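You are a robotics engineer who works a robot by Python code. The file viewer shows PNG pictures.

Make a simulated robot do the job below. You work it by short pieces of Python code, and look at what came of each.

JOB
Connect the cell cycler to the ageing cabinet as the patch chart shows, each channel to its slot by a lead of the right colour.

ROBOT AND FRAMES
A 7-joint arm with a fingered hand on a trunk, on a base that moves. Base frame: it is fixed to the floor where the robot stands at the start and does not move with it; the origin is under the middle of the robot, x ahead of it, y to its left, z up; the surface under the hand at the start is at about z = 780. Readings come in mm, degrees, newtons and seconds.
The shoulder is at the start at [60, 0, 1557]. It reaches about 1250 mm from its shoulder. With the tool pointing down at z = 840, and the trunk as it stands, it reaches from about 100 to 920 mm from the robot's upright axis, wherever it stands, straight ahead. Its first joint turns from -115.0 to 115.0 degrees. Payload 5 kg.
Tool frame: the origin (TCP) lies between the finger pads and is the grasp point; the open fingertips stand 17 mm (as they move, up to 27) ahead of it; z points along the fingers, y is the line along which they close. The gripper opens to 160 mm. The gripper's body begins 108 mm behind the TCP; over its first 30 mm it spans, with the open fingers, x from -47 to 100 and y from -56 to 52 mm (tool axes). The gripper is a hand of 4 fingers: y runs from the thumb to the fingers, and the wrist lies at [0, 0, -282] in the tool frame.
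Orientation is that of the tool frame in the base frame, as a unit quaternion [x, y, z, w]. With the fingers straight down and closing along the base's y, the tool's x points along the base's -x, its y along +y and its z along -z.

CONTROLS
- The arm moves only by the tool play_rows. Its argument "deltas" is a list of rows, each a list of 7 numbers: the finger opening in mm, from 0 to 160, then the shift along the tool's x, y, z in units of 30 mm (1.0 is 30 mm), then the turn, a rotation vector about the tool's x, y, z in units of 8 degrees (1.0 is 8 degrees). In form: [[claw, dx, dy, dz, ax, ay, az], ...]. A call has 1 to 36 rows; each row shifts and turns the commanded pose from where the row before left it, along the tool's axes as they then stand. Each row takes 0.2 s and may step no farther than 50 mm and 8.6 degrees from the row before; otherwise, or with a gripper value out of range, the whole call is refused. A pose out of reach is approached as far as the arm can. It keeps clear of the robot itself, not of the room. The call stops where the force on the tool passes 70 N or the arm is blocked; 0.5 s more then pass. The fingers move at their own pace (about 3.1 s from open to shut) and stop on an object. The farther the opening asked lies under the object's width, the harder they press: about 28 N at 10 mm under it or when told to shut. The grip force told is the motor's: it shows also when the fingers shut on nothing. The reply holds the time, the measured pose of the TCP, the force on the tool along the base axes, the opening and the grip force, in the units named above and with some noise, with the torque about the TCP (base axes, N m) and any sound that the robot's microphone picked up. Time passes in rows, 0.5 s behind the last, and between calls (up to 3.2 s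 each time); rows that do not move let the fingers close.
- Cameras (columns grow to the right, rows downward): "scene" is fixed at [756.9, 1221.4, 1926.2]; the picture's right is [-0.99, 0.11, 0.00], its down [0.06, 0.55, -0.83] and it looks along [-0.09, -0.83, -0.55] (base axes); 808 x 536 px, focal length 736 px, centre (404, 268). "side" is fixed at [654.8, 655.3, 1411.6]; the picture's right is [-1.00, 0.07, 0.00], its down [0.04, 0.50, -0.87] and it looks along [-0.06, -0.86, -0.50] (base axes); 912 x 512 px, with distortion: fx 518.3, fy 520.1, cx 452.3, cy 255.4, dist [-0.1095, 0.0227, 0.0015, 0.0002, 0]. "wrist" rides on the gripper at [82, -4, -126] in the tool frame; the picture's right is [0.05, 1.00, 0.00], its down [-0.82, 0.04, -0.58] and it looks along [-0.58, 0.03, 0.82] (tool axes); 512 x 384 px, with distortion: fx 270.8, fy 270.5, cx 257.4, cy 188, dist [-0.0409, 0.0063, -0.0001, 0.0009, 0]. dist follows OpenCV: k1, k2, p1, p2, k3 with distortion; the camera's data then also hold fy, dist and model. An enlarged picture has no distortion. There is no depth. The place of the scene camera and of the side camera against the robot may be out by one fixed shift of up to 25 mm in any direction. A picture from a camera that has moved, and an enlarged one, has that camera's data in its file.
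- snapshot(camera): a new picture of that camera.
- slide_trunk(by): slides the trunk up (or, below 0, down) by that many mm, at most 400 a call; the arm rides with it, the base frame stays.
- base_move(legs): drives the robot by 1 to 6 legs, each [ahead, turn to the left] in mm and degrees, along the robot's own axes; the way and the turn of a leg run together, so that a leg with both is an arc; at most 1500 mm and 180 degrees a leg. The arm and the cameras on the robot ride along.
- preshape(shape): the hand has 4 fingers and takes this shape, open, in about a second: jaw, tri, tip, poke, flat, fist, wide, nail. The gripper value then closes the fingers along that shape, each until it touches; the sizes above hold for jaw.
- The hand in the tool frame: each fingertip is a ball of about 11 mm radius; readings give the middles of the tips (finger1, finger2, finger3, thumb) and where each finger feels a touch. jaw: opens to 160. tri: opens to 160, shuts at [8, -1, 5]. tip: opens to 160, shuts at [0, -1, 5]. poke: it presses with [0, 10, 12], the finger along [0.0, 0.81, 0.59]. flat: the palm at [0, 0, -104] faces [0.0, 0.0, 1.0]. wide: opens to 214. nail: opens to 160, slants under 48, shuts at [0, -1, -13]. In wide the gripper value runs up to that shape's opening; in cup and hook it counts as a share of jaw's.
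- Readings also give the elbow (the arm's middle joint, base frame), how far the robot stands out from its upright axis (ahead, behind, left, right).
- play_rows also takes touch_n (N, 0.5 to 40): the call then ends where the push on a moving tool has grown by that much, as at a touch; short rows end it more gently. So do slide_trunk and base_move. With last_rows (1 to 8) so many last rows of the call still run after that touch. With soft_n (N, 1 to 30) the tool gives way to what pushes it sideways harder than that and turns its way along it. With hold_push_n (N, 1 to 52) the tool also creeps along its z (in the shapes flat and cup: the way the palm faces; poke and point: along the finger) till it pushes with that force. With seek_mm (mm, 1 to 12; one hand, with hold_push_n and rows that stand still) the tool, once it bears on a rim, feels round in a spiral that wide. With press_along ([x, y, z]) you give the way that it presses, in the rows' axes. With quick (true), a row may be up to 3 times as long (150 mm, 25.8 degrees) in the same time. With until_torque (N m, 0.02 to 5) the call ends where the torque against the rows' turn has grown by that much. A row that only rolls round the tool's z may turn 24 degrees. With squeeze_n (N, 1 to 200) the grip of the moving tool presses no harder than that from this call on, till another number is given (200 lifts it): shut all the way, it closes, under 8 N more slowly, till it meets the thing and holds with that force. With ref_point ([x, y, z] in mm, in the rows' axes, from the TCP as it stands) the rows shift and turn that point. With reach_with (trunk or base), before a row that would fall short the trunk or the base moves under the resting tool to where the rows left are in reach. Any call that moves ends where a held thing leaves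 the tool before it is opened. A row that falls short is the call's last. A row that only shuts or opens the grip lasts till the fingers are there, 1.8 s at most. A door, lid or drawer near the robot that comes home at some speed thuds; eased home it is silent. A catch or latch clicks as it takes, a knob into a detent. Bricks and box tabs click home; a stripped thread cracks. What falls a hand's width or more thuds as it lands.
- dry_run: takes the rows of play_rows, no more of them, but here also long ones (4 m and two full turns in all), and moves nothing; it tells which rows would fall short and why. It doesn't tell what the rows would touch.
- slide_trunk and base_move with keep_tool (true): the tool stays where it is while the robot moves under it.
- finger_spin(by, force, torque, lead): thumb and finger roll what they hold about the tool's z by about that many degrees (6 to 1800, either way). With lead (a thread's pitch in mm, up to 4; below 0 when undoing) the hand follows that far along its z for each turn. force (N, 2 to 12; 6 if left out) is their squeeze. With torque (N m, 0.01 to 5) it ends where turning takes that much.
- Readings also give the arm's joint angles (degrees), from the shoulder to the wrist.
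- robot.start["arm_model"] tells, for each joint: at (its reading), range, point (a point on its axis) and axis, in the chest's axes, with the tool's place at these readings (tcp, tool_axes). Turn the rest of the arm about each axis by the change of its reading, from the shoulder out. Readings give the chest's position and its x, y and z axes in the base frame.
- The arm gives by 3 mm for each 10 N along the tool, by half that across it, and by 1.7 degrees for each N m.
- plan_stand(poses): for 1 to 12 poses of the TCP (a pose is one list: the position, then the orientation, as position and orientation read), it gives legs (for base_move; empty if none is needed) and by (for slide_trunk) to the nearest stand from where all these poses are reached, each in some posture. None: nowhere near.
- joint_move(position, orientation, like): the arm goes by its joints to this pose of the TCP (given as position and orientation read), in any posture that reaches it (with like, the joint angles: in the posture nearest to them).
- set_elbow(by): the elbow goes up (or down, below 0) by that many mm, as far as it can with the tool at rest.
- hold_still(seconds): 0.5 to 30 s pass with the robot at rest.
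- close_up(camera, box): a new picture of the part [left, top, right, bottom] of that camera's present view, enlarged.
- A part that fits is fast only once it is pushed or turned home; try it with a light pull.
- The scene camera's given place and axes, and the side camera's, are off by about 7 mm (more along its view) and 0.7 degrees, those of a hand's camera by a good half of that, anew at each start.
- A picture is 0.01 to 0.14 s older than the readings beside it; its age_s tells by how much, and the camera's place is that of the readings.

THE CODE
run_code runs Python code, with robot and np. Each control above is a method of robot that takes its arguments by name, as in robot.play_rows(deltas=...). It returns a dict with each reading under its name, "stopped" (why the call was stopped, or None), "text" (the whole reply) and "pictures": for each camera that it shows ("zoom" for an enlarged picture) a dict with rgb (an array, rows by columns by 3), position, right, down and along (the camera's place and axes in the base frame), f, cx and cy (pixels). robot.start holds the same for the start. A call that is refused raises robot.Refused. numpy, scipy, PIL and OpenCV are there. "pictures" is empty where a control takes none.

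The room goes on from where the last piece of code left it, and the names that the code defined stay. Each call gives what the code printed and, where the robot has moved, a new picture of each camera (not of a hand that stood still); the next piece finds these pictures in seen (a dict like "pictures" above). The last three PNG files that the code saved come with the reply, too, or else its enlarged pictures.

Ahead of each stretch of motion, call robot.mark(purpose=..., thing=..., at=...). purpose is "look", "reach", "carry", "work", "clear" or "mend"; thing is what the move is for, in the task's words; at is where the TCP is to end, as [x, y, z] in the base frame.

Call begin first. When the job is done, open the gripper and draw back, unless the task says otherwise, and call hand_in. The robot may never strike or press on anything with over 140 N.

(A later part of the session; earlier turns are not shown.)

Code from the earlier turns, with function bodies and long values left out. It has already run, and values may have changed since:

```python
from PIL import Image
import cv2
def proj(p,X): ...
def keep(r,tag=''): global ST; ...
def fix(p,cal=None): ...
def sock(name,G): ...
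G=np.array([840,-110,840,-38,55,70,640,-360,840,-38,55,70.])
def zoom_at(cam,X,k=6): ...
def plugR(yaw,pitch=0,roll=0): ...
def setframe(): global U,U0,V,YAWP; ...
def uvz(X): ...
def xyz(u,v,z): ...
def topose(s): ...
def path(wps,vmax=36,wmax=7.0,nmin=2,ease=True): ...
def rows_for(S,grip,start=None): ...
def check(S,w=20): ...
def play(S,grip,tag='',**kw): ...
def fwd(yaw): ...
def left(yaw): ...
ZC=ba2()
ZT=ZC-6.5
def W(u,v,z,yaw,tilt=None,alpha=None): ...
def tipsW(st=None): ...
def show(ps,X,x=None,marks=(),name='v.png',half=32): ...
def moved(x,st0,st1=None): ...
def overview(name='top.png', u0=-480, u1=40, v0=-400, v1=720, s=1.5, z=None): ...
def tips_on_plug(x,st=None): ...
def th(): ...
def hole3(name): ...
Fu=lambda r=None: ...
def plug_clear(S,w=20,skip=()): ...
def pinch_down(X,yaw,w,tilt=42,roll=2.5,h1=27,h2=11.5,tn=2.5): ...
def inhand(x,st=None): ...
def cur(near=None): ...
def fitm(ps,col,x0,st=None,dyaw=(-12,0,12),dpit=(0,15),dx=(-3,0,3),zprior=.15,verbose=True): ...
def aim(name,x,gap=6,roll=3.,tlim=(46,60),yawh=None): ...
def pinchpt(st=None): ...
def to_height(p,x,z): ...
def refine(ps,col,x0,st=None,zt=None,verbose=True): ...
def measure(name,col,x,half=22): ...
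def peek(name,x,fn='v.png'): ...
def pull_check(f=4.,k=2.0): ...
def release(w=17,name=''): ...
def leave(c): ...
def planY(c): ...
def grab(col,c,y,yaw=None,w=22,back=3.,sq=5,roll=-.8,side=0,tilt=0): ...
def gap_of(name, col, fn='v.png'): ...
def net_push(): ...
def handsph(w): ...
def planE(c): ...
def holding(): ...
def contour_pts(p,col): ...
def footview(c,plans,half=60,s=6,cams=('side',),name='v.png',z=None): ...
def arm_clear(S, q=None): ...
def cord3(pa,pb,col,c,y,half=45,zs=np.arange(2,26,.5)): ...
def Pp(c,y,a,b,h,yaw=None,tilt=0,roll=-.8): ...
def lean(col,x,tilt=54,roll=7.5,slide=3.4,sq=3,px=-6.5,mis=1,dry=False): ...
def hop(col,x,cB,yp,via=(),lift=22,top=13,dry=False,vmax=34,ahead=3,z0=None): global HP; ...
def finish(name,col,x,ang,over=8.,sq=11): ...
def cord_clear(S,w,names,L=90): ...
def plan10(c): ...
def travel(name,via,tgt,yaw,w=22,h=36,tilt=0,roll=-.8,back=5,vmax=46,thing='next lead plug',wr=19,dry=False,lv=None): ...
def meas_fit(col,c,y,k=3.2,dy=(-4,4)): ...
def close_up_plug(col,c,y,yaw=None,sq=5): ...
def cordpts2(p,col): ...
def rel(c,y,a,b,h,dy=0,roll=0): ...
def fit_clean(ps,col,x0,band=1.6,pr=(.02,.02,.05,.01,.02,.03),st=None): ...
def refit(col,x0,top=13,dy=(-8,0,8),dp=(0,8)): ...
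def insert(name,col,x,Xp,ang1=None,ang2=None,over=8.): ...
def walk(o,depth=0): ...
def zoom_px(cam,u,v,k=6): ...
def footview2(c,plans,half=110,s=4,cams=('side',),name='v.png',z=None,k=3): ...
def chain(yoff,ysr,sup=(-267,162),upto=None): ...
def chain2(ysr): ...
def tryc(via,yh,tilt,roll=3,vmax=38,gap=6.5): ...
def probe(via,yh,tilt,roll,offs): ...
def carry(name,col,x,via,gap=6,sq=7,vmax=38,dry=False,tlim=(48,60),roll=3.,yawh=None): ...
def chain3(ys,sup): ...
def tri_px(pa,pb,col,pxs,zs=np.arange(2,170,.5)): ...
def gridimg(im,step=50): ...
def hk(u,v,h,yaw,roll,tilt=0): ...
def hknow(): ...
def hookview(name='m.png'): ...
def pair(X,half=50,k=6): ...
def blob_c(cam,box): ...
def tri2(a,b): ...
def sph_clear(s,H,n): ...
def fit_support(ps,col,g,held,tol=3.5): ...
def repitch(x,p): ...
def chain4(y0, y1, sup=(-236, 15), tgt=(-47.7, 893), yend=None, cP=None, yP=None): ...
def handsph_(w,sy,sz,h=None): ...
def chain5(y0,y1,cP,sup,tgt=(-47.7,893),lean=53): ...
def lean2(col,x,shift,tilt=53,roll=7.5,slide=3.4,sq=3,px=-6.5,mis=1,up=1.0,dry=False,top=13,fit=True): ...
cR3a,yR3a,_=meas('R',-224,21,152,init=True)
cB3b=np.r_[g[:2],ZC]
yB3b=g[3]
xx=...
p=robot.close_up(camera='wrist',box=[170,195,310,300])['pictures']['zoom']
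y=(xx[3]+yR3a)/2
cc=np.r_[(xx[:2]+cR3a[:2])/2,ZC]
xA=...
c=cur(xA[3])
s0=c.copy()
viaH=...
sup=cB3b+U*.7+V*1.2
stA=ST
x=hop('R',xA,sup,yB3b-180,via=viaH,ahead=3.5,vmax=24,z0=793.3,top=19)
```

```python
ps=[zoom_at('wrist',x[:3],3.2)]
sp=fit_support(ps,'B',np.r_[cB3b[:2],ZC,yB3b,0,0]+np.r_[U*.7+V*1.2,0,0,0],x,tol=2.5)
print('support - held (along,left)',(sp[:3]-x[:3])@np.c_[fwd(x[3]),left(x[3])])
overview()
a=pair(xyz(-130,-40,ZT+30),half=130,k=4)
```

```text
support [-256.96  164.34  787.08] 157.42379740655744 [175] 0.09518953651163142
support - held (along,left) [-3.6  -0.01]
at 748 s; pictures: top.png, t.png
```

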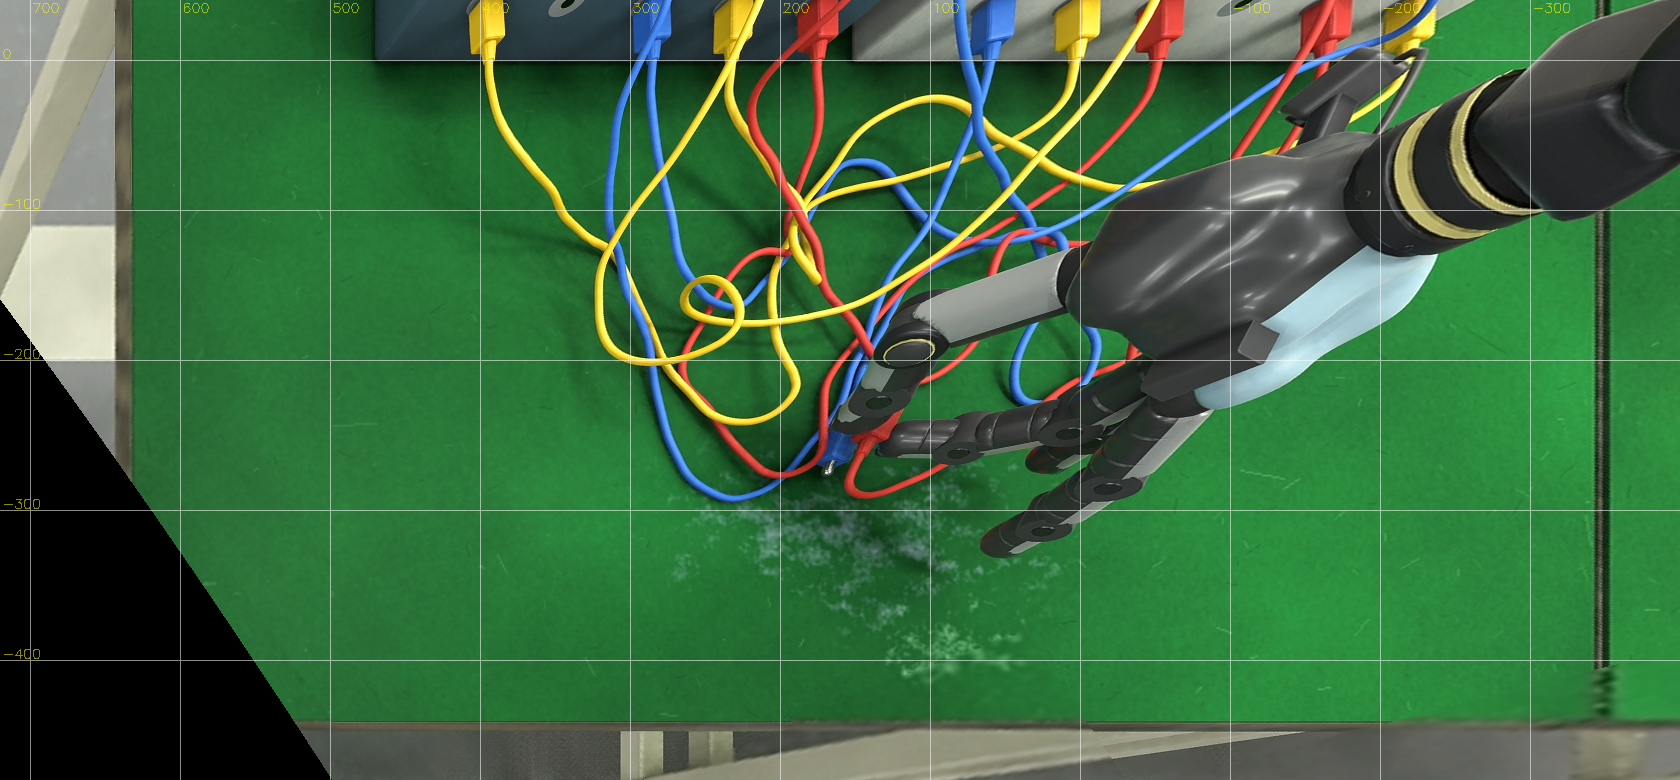

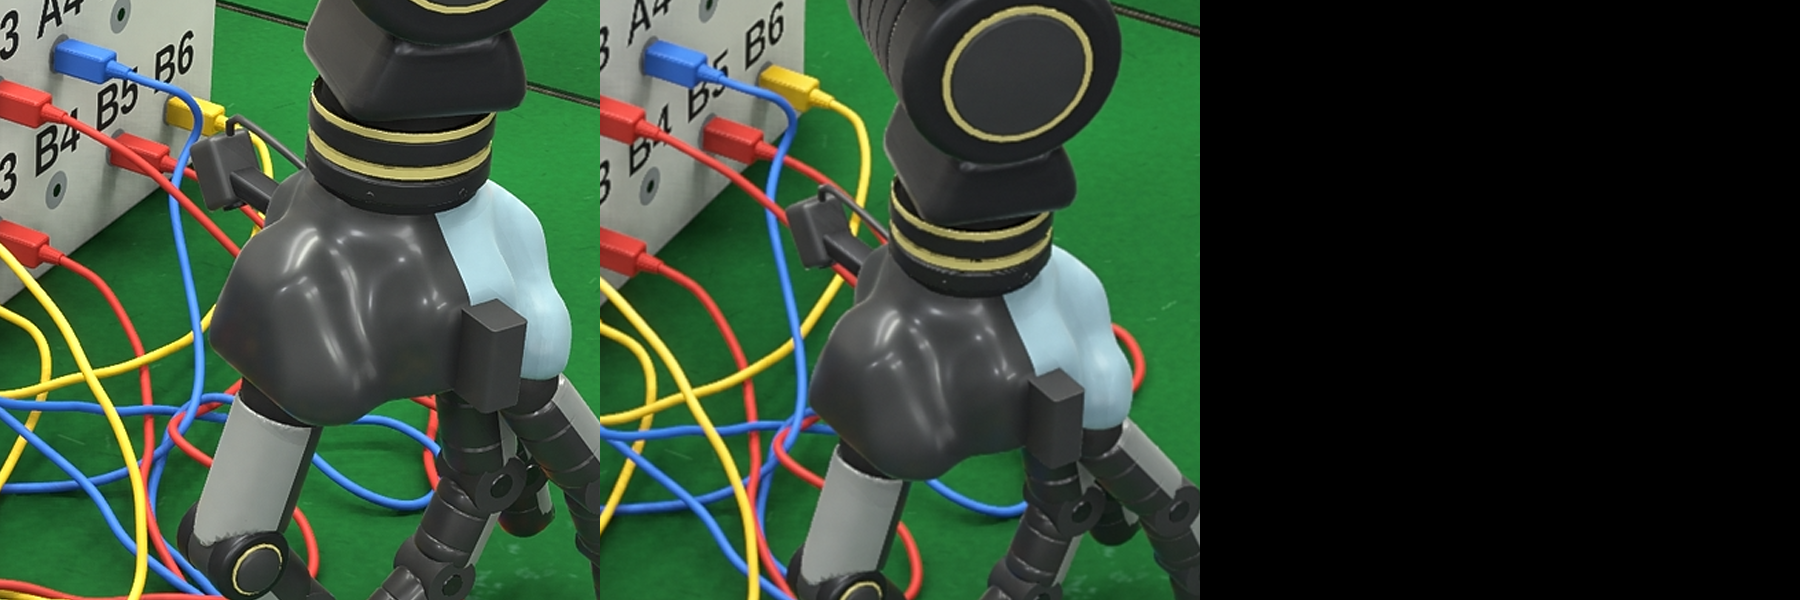

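```python
def lean3(col,x,shift,tilt=53,roll=7.5,slide=3.4,sq=3,px=-6.5,mis=1,dry=False,top=13):
    c=cur(x[3]);yp=x[3];m0=x[3]-c[3]
    e=np.zeros(6);e[:3]=shift
    x0=((pinchpt()-x[:3])@fwd(x[3]));n=int(np.ceil(np.linalg.norm([tilt,roll,m0-mis])/8.3))
    d=np.r_[fwd(yp)*np.clip(px-x0,-4,3)+[0,0,-slide],m0-mis,tilt-c[4],roll-c[5]];tt=np.arange(1,n+1)/n
    SL=np.array([c+e*.7,c+e]+[c+e+d*t for t in tt]);print('clear',check(SL),'plugged',np.min(plug_clear(SL)),'x0',round(x0,1))
    t=robot.dry_run(deltas=rows_for(SL,0))['text']
    if dry: print(t[:200]);return SL
    assert 'every row' in t and check(SL)[:2].min()>0
    r=play(SL,0,'lean',squeeze_n=sq);th();print('holding',holding())
    x1=np.r_[x[:2]+e[:2],ZC+top,yp,3,0];x1[:3]+=left(yp)*((pinchpt()-x1[:3])@left(yp)-1.)
    ps=[zoom_at('wrist',x1[:3],3.2)];x1=fitm(ps,col,x1,ST,dyaw=(-10,0,10),dpit=(0,12),dx=(-3,2),zprior=.3,verbose=False);x1=refine(ps,col,x1,zt=ZC+top+.2);tips_on_plug(x1)
    show(ps+[zoom_at('side',x1[:3]),zoom_at('scene',x1[:3])],x1[:3],x1,half=36)
    print('mismatch',round(x1[3]-cur(yp)[3],1));return x1
x[4:]=0
sh=left(x[3])*.8+np.array([0,0,-6.1])
SL=lean3('R',x,sh,tilt=54,slide=3.3,px=-6.8,mis=3,sq=3.5,dry=True)
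wp=[SL[-1],W(-255,200,870,YAWP-24,53,10),W(-170,340,915,YAWP-10,52,16),W(-80,420,908,YAWP-4,52,19),W(-34,428,893,YAWP-5,52,19),W(-10,428,893,YAWP-9,50,19)]
t=robot.dry_run(deltas=rows_for(np.vstack([SL,path(wp,vmax=40,wmax=7.5)]),0))['text'];print(t[:100])
if 'every row' in t: x=lean3('R',x,sh,tilt=54,slide=3.3,px=-6.8,mis=3,sq=3.5)
```

```text
clear [159.5  172.86   1.72] plugged 135.0 x0 -5.9
every row is in reach
fingertips at the last pose, as now bent (base frame): [[387.0, -205.0, 843.0], [454.0, -158.0, 805.0], [366.0, -176.0, 795.0], [482.0, -143.0, 802.0]]
every row is in reach
fingertips at the last pose, as now bent (base frame): [[774.0, -168.0, 950.0]
clear [159.5  172.86   1.72] plugged 135.0 x0 -5.9
t 750.0 stopped: None | pinch [ 467.51 -151.8   803.79  -65.08   54.3     7.65] uvz [-259.06  165.13  803.79] | F [-0.8, 1.0, 1.5] T [-0.01, -0.04, 0.08] | w 9.4 3.7 | q [-40.9, 85.8, -21.6, 125.9, 69.1, -32.5, 126.3]
    fingertips: [[30.3, 107.6, -1.9], [-0.1, 13.8, 5.4], [-30.1, 108.7, -1.6], [0.6, -15.5, 2.9]]
    touch: [-, [-0.4, 5.3, 4.7], -, [0.4, -7.5, 4.8]]
    joints allow a turn about the tool's z of: [100.0, -110.0]
   tip heights [66.03 24.85 17.38 22.96]
holding True
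refined [-249.93  161.33  800.28] above flat 13.2 yaw,pitch,roll [-20.3  26.7  -4.7] pin score 1.0
finger, thumb in plug frame [ -7.95 -13.98   8.64] [-6.98 15.42  8.46] mid [-7.47  0.72  8.55]
mismatch 7.1
at 750 s; pictures: scene, wrist, side, v.png
```

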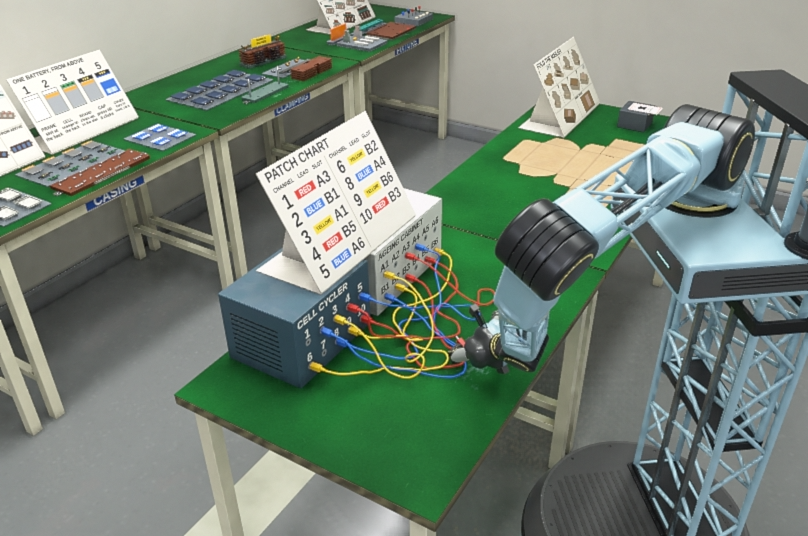

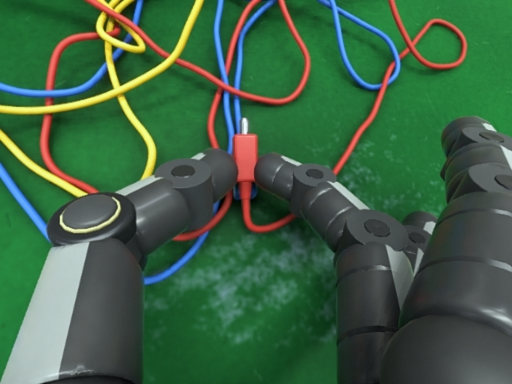

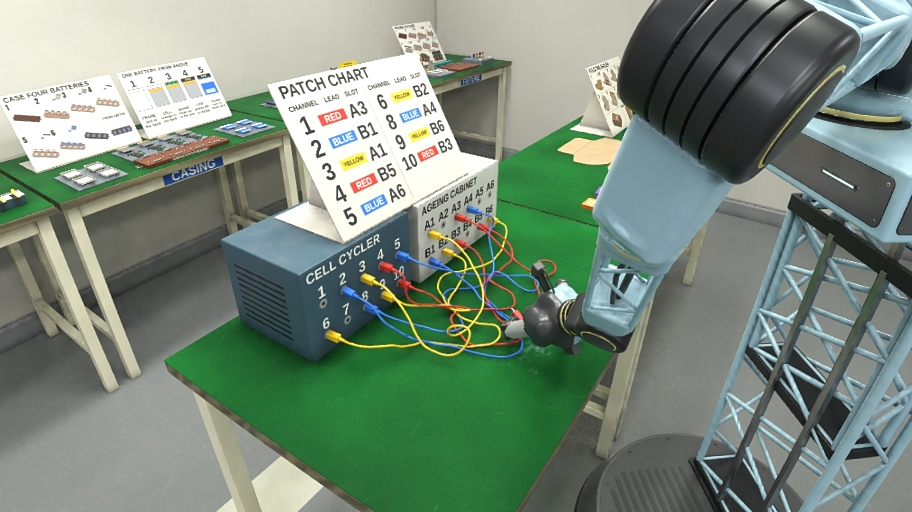

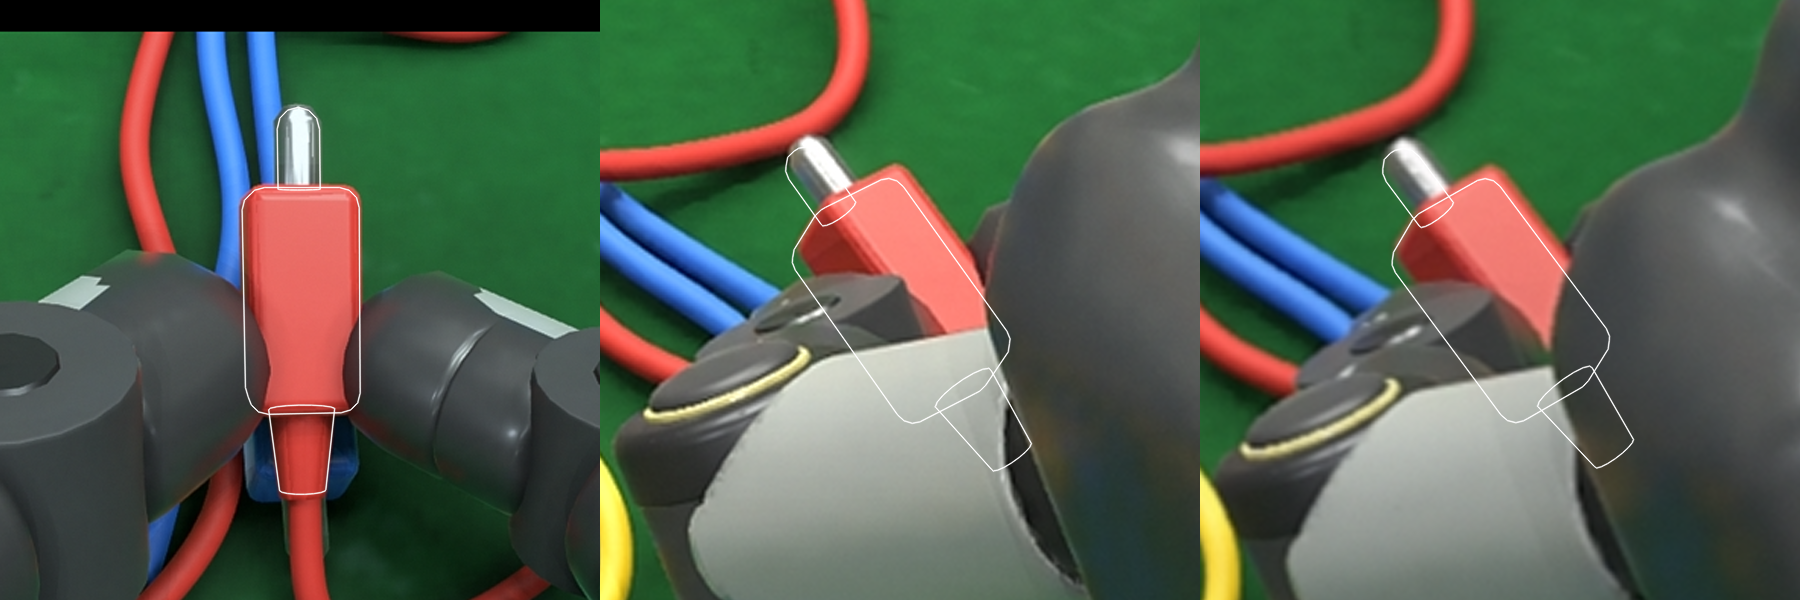

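```python
c=cur(x[3]);yp=c[3]+3;d=np.r_[fwd(yp)*6.2+[0,0,-2.2],0,0,0]
SL=np.array([c+d*np.r_[f,f,g,0,0,0] for f,g in ((.2,.45),(.45,.7),(.7,.85),(.9,1),(1,1))])
robot.mark(purpose='carry',thing='red lead plug, laid level on the plug under it',at=topose(SL[-1])[0].tolist())
r=play(SL,0,'roll',squeeze_n=2.8);th();print('holding',holding())
x1=np.r_[pinchpt()[:2]+fwd(yp)[:2]*7,ZC+13,yp+3,5,0]
ps=[zoom_at('wrist',x1[:3],3.2)];x1=fitm(ps,'R',x1,ST,dyaw=(-8,0,8),dpit=(0,12,22),dx=(-3,2),zprior=.3,verbose=False);x1=refine(ps,'R',x1,zt=ZC+13.4);tips_on_plug(x1)
show(ps+[zoom_at('side',x1[:3]),zoom_at('scene',x1[:3])],x1[:3],x1,half=36);print('mismatch',round(x1[3]-cur(yp)[3],1))
```

```text
t 751.5 stopped: None | pinch [ 469.12 -156.2   801.2   -64.97   54.41    7.64] uvz [-255.1   162.63  801.2 ] | F [-0.3, 0.4, 1.0] T [0.02, -0.02, -0.05] | w 8.1 2.5 | q [-40.4, 86.1, -21.9, 125.4, 68.5, -32.5, 126.4]
    fingertips: [[29.7, 109.8, -3.5], [-0.1, 13.8, 5.4], [-30.1, 115.2, -6.9], [0.1, -15.8, 3.8]]
    touch: [-, [0.1, 7.7, 5.3], -, [0.2, -6.6, 5.4]]
    joints allow a turn about the tool's z of: [100.0, -110.0]
   tip heights [64.17 22.26 18.65 19.41]
holding True
refined [-247.8   160.12  800.48] above flat 13.4 yaw,pitch,roll [-20.7   6.2  -3.1] pin score 1.0
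finger, thumb in plug frame [ -8.9  -14.01   2.58] [-6.96 15.53  1.12] mid [-7.93  0.76  1.85]
mismatch 6.7
at 751 s; pictures: scene, wrist, side, v.png
```

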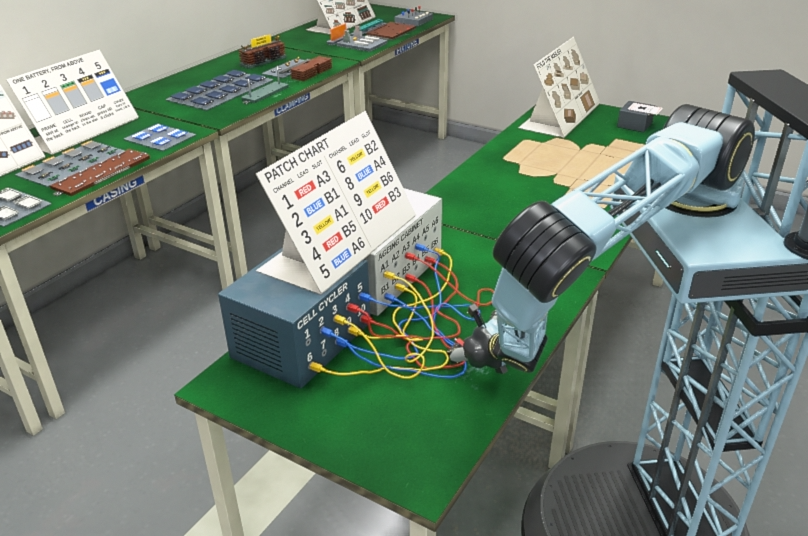

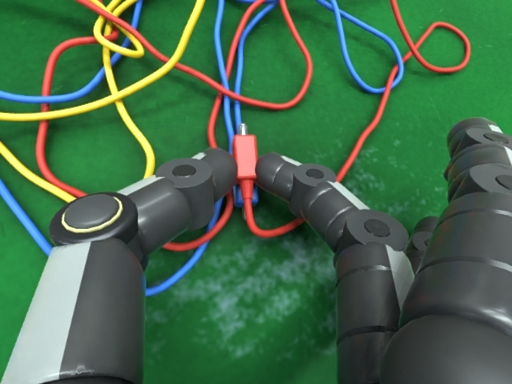

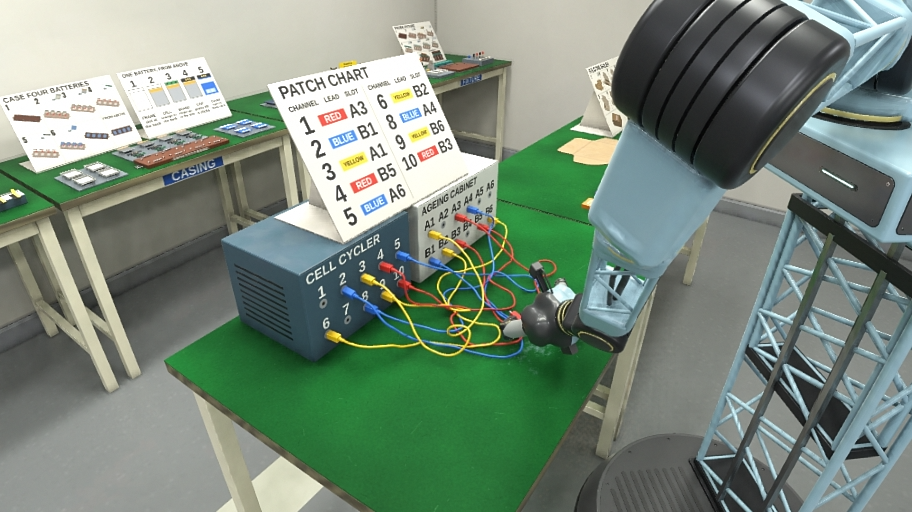

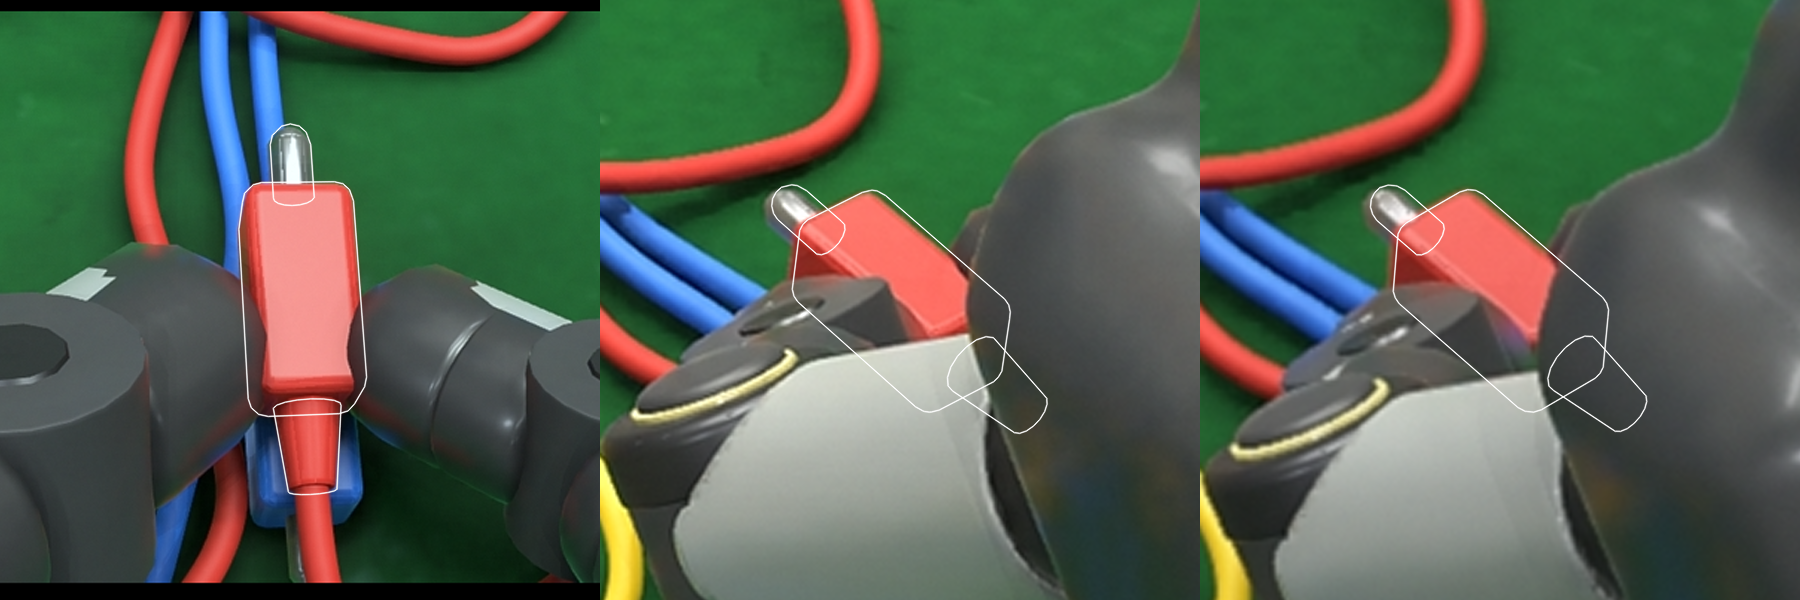

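```python
x=x1.copy();x[4]=5
c=cur(x[3]);s0=c.copy();s0[2]+=16;s0[5]=9
wp=[c,s0,W(-250,195,862,YAWP-24,53,14),W(-175,325,908,YAWP-12,51,18)]
S=path(wp,vmax=24,wmax=6);print(len(S),check(S),np.min(plug_clear(S)))
t=robot.dry_run(deltas=rows_for(S,0))['text'];assert 'every row' in t,t
robot.mark(purpose='carry',thing='red lead plug to socket 1',at=topose(W(-37,428,893,YAWP-6,50,19))[0].tolist())
st0=ST;r=play(S,0,'carry',squeeze_n=7.5);print('holding',holding(),'F uvz',Fu())
x=moved(x,st0)
r=keep(robot.hold_still(seconds=.5),'still') if False else r
overview()
a=pair(xyz(-150,20,ZT+40),half=150,k=3.5)
```

```text
12 [158.78 183.36  14.41] 124.0
t 754.3 stopped: None | pinch [632.73 -76.03 907.28 -49.63  50.83  18.12] uvz [-174.44  326.    907.28] | F [1.0, 0.1, -0.7] T [0.0, 0.01, 0.02] | w 7.2 6.7 | q [-47.3, 72.9, -33.5, 118.8, 90.2, -20.8, 76.2]
    fingertips: [[29.3, 94.6, 5.2], [0.2, 12.6, 5.3], [-30.2, 107.3, -1.0], [-0.2, -14.7, 4.6]]
    touch: [-, [-0.3, 7.2, 4.7], -, [-0.5, -5.8, 4.8]]
    joints allow a turn about the tool's z of: [160.0, -250.0]
holding True F uvz [ 0.73  0.69 -0.7 ]
at 755 s; pictures: scene, wrist, side, top.png, t.png
```

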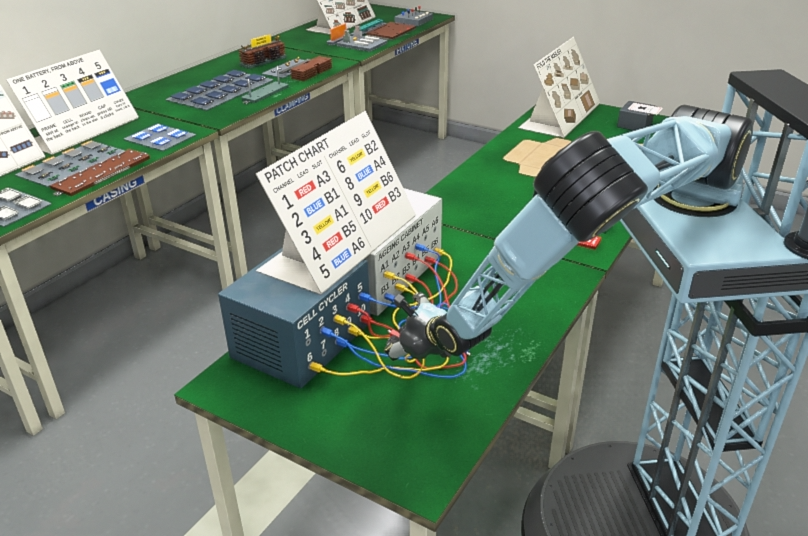

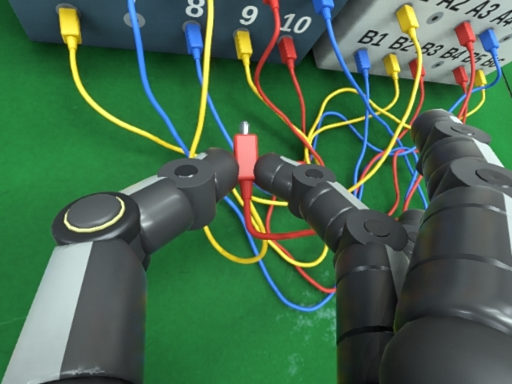

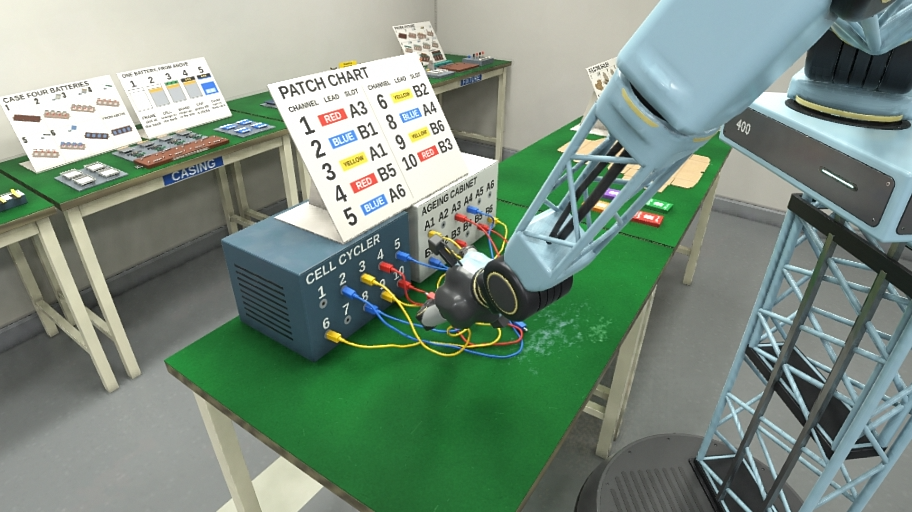

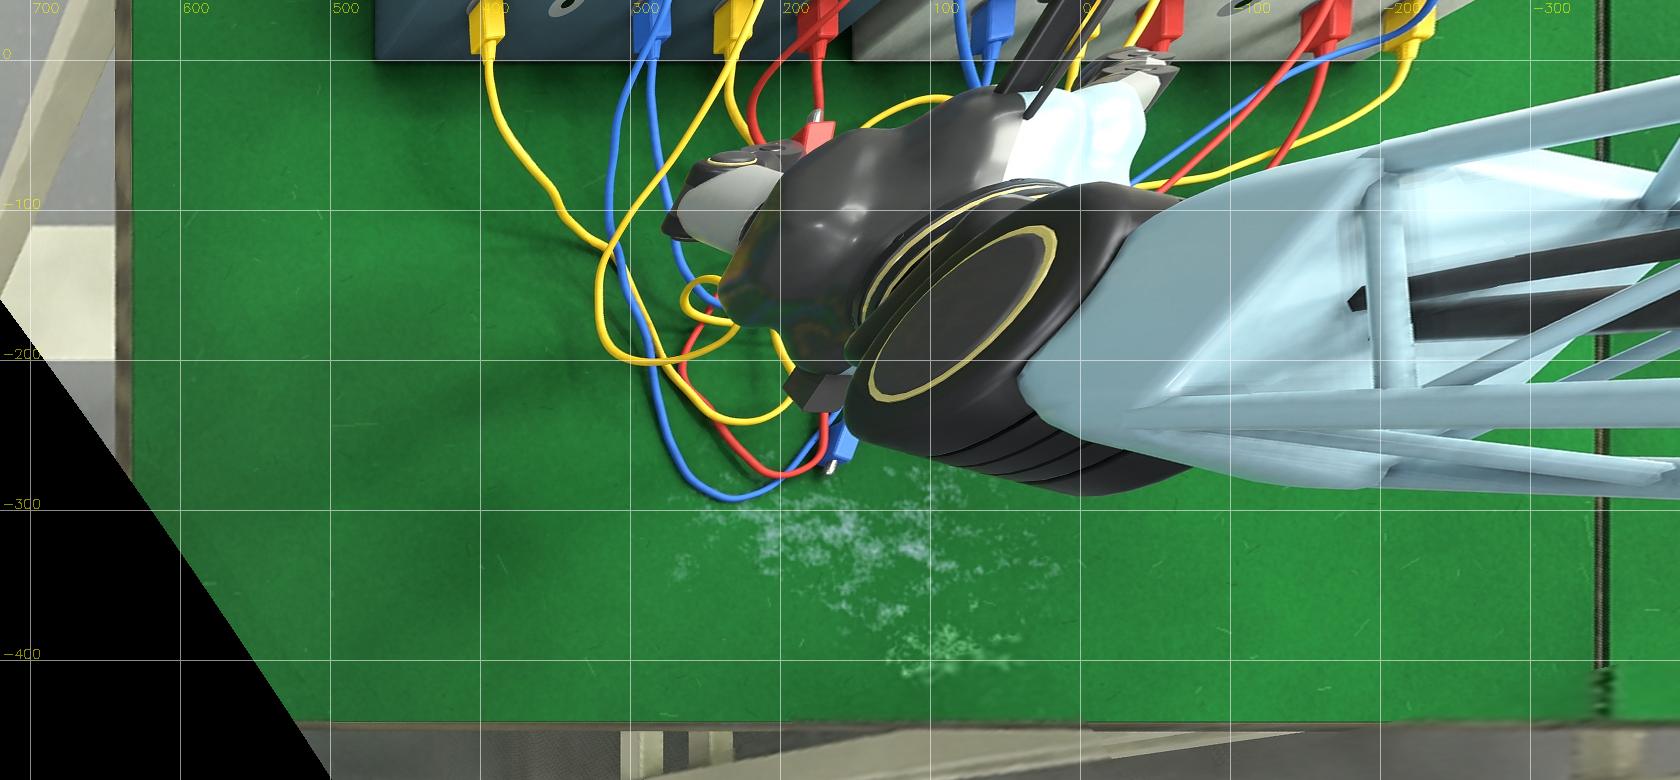

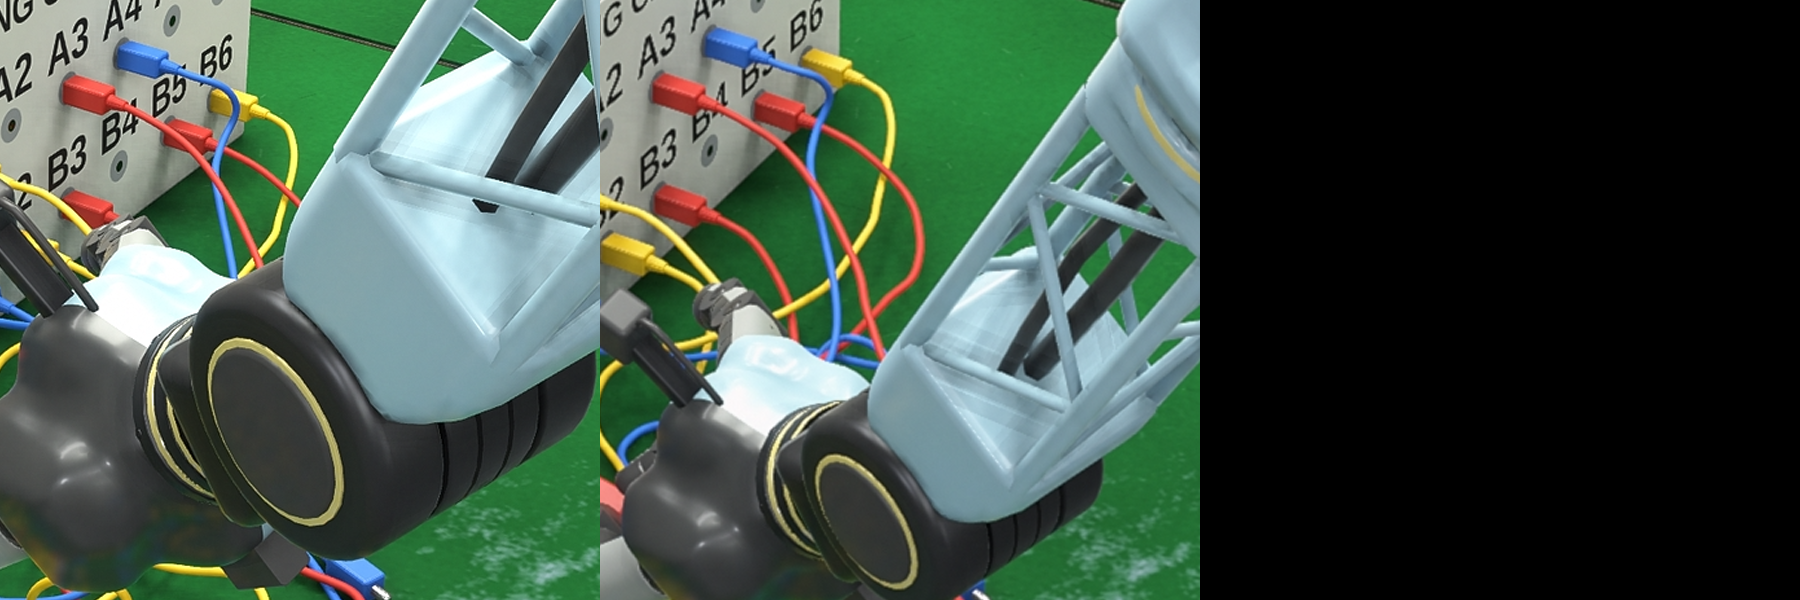

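```python
ps=[zoom_at('wrist',x[:3],3.2)];x2=fitm(ps,'R',x,ST,dyaw=(-6,0,6),dpit=(-6,0,6),dx=(-2,2),zprior=.3,verbose=False);x2=refine(ps,'R',x2,zt=x[2]);tips_on_plug(x2)
print('predicted',uvz(x[:3]),x[3:]-[YAWP,0,0])
c=cur(x[3]);sE=aim('1',x,7.5,19.5,(46,56),-5.5);a=uvz(sE[:3])
S=path([c,W(-105,398,909,YAWP-8,sE[4],19),W(a[0]-18,a[1]-2,a[2]+6,sE[3],sE[4],sE[5]),sE],vmax=24,wmax=6)
print(len(S),check(S),plug_clear(S),cord_clear(S,20,['2','3'],110))
P=[sE.copy() for i in range(3)]
for i,p in enumerate(P): p[:3]+=U*9*(i+1);p[3]=YAWP-8
t=robot.dry_run(deltas=rows_for(np.vstack([S,P]),0))['text'];assert 'every row' in t,t
st0=ST;r=play(S,0,'carry',squeeze_n=8,touch_n=2.8);print('holding',holding(),'F uvz',Fu())
x=moved(x,st0)
if not r['stopped'] and holding(): x,Xp=measure('1','R',x)
```

```text
refined [-166.53  324.79  905.91] above flat 118.8 yaw,pitch,roll [ -6.    5.3 -14.7] pin score 1.0
finger, thumb in plug frame [ -8.51 -12.72   3.05] [-7.37 14.52  1.4 ] mid [-7.94  0.9   2.23]
predicted [-166.85  325.23  905.91] [ -5.65   0.33 -13.16]
aim: tilt 50.5 hand yaw -5.5 plug yaw 0.8 pitch -0.1 pinch [-37.8 427.7 891.9]
10 [15.07 35.38 92.81] [120. 108.  94.  80.  69.  54.  40.  29.  24.  21.] [63. 52. 41. 35. 34. 27. 23. 17.  8.  5.]
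t 762.2 stopped: None | pinch [803.79 -79.15 892.4  -43.39  50.86  19.13] uvz [-37.05 427.94 892.4 ] | F [-0.1, -1.0, -0.2] T [0.02, 0.01, -0.01] | w 6.5 8.1 | q [-34.7, 75.1, -30.6, 97.5, 100.6, -24.0, 48.9]
    fingertips: [[29.3, 94.6, 5.2], [-0.8, 14.3, 5.4], [-30.1, 103.2, 1.3], [-0.2, -14.7, 4.6]]
    touch: [-, [0.5, 7.1, 5.3], -, [0.0, -5.7, 5.0]]
    joints allow a turn about the tool's z of: [170.0, -220.0]
holding True F uvz [ 0.53 -0.85 -0.2 ]
pin centre - hole [-10.53   0.75   4.69] yaw,pitch [3.1 4.4] dt -3.0 each [-5. -3.] [ 0. 82.] [0, 102] view off [0.6 0.9 0. ]
finger, thumb in plug frame [ -8.73 -13.42   0.7 ] [-5.36 15.24 -2.37] mid [-7.04  0.91 -0.83]
at 762 s; pictures: scene, wrist, side, v.png
```

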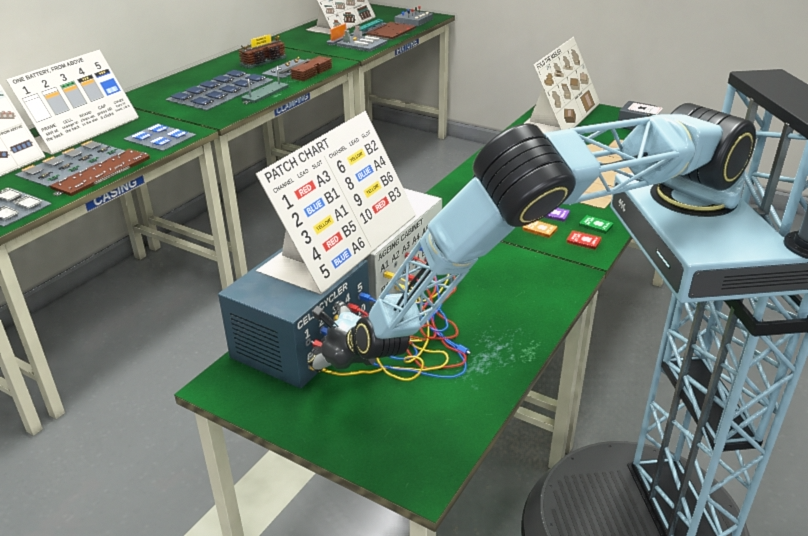

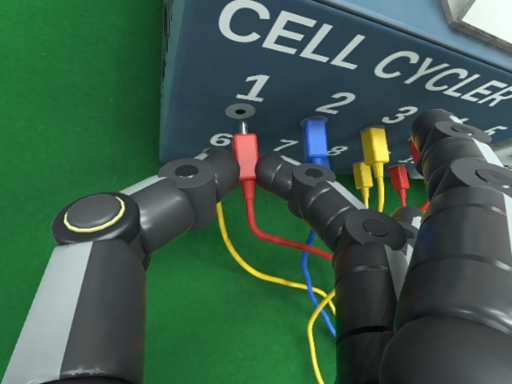

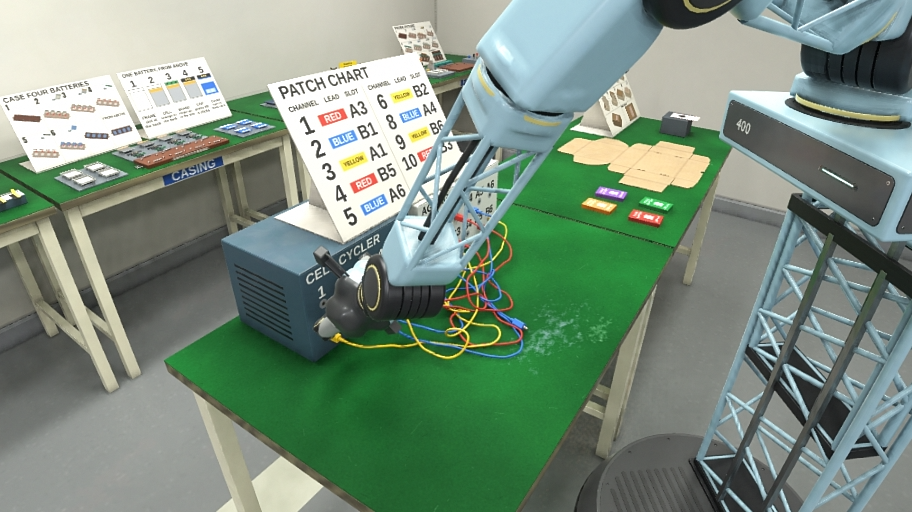

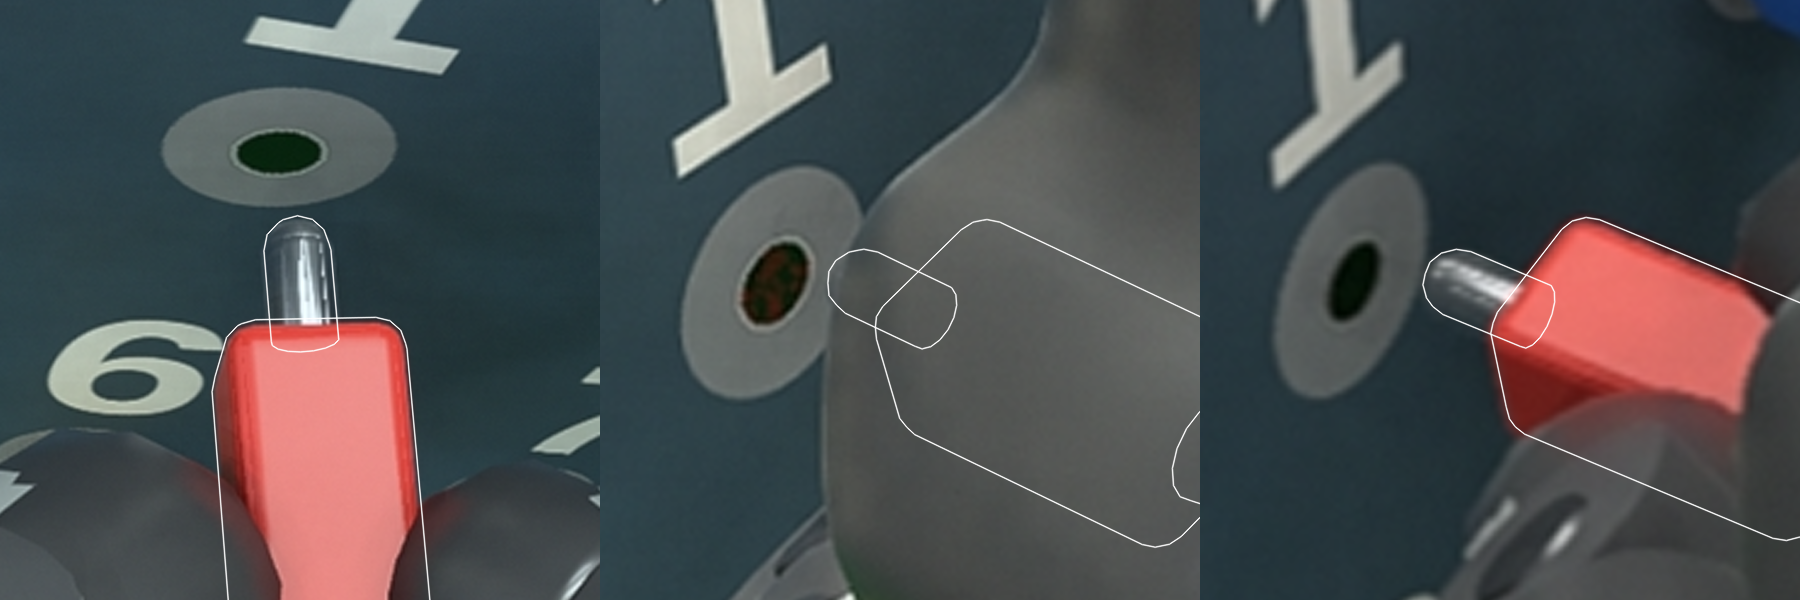

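```python
H=sock('1',G);outs=[]
for cm in ('wrist','scene'):
    p=zoom_at(cm,Xp-2*U,3.2 if cm=='wrist' else 6)
    if cm=='wrist':
        Xw=hole3('1');q=fix(p);off=Xw-H;rh=Xw-q['position'];rh/=np.linalg.norm(rh);off=off-rh*(off@rh);p['position']=p['position']-off
    q=fix(p);uv0=proj(q,Xp+3*U)[0];k=q['f']/((Xp-q['position'])@q['along']);half=16*k;s=800/(2*half)
    M=np.array([[s,0,400-s*uv0[0]],[0,s,400-s*uv0[1]]]);im=cv2.warpAffine(p['rgb'],M,(800,800),flags=cv2.INTER_CUBIC)
    im=np.clip(im.astype(float)*1.7,0,255).astype(np.uint8)
    f=lambda P:(np.c_[proj(q,P),np.ones(len(np.atleast_2d(P)))]@M.T)
    th_=np.linspace(0,2*np.pi,40);ring=H+3.4*(np.cos(th_)[:,None]*V+np.sin(th_)[:,None]*np.array([0,0,1.]))
    cv2.polylines(im,[f(ring).astype(np.int32)],True,(255,255,0),1)
    ax=plugR(*x[3:])[:,0]
    for d in (-7,0):
        c_=f(Xp+ax*d)[0];cv2.circle(im,tuple(c_.astype(int)),int(2.6*k*s),(0,255,255),1)
    cv2.line(im,tuple(f(Xp-ax*7)[0].astype(int)),tuple(f(Xp+ax*10)[0].astype(int)),(0,255,255),1)
    outs.append(im)
Image.fromarray(np.hstack(outs)).save('z.png')
```

```text
at 762 s; pictures: z.png
```

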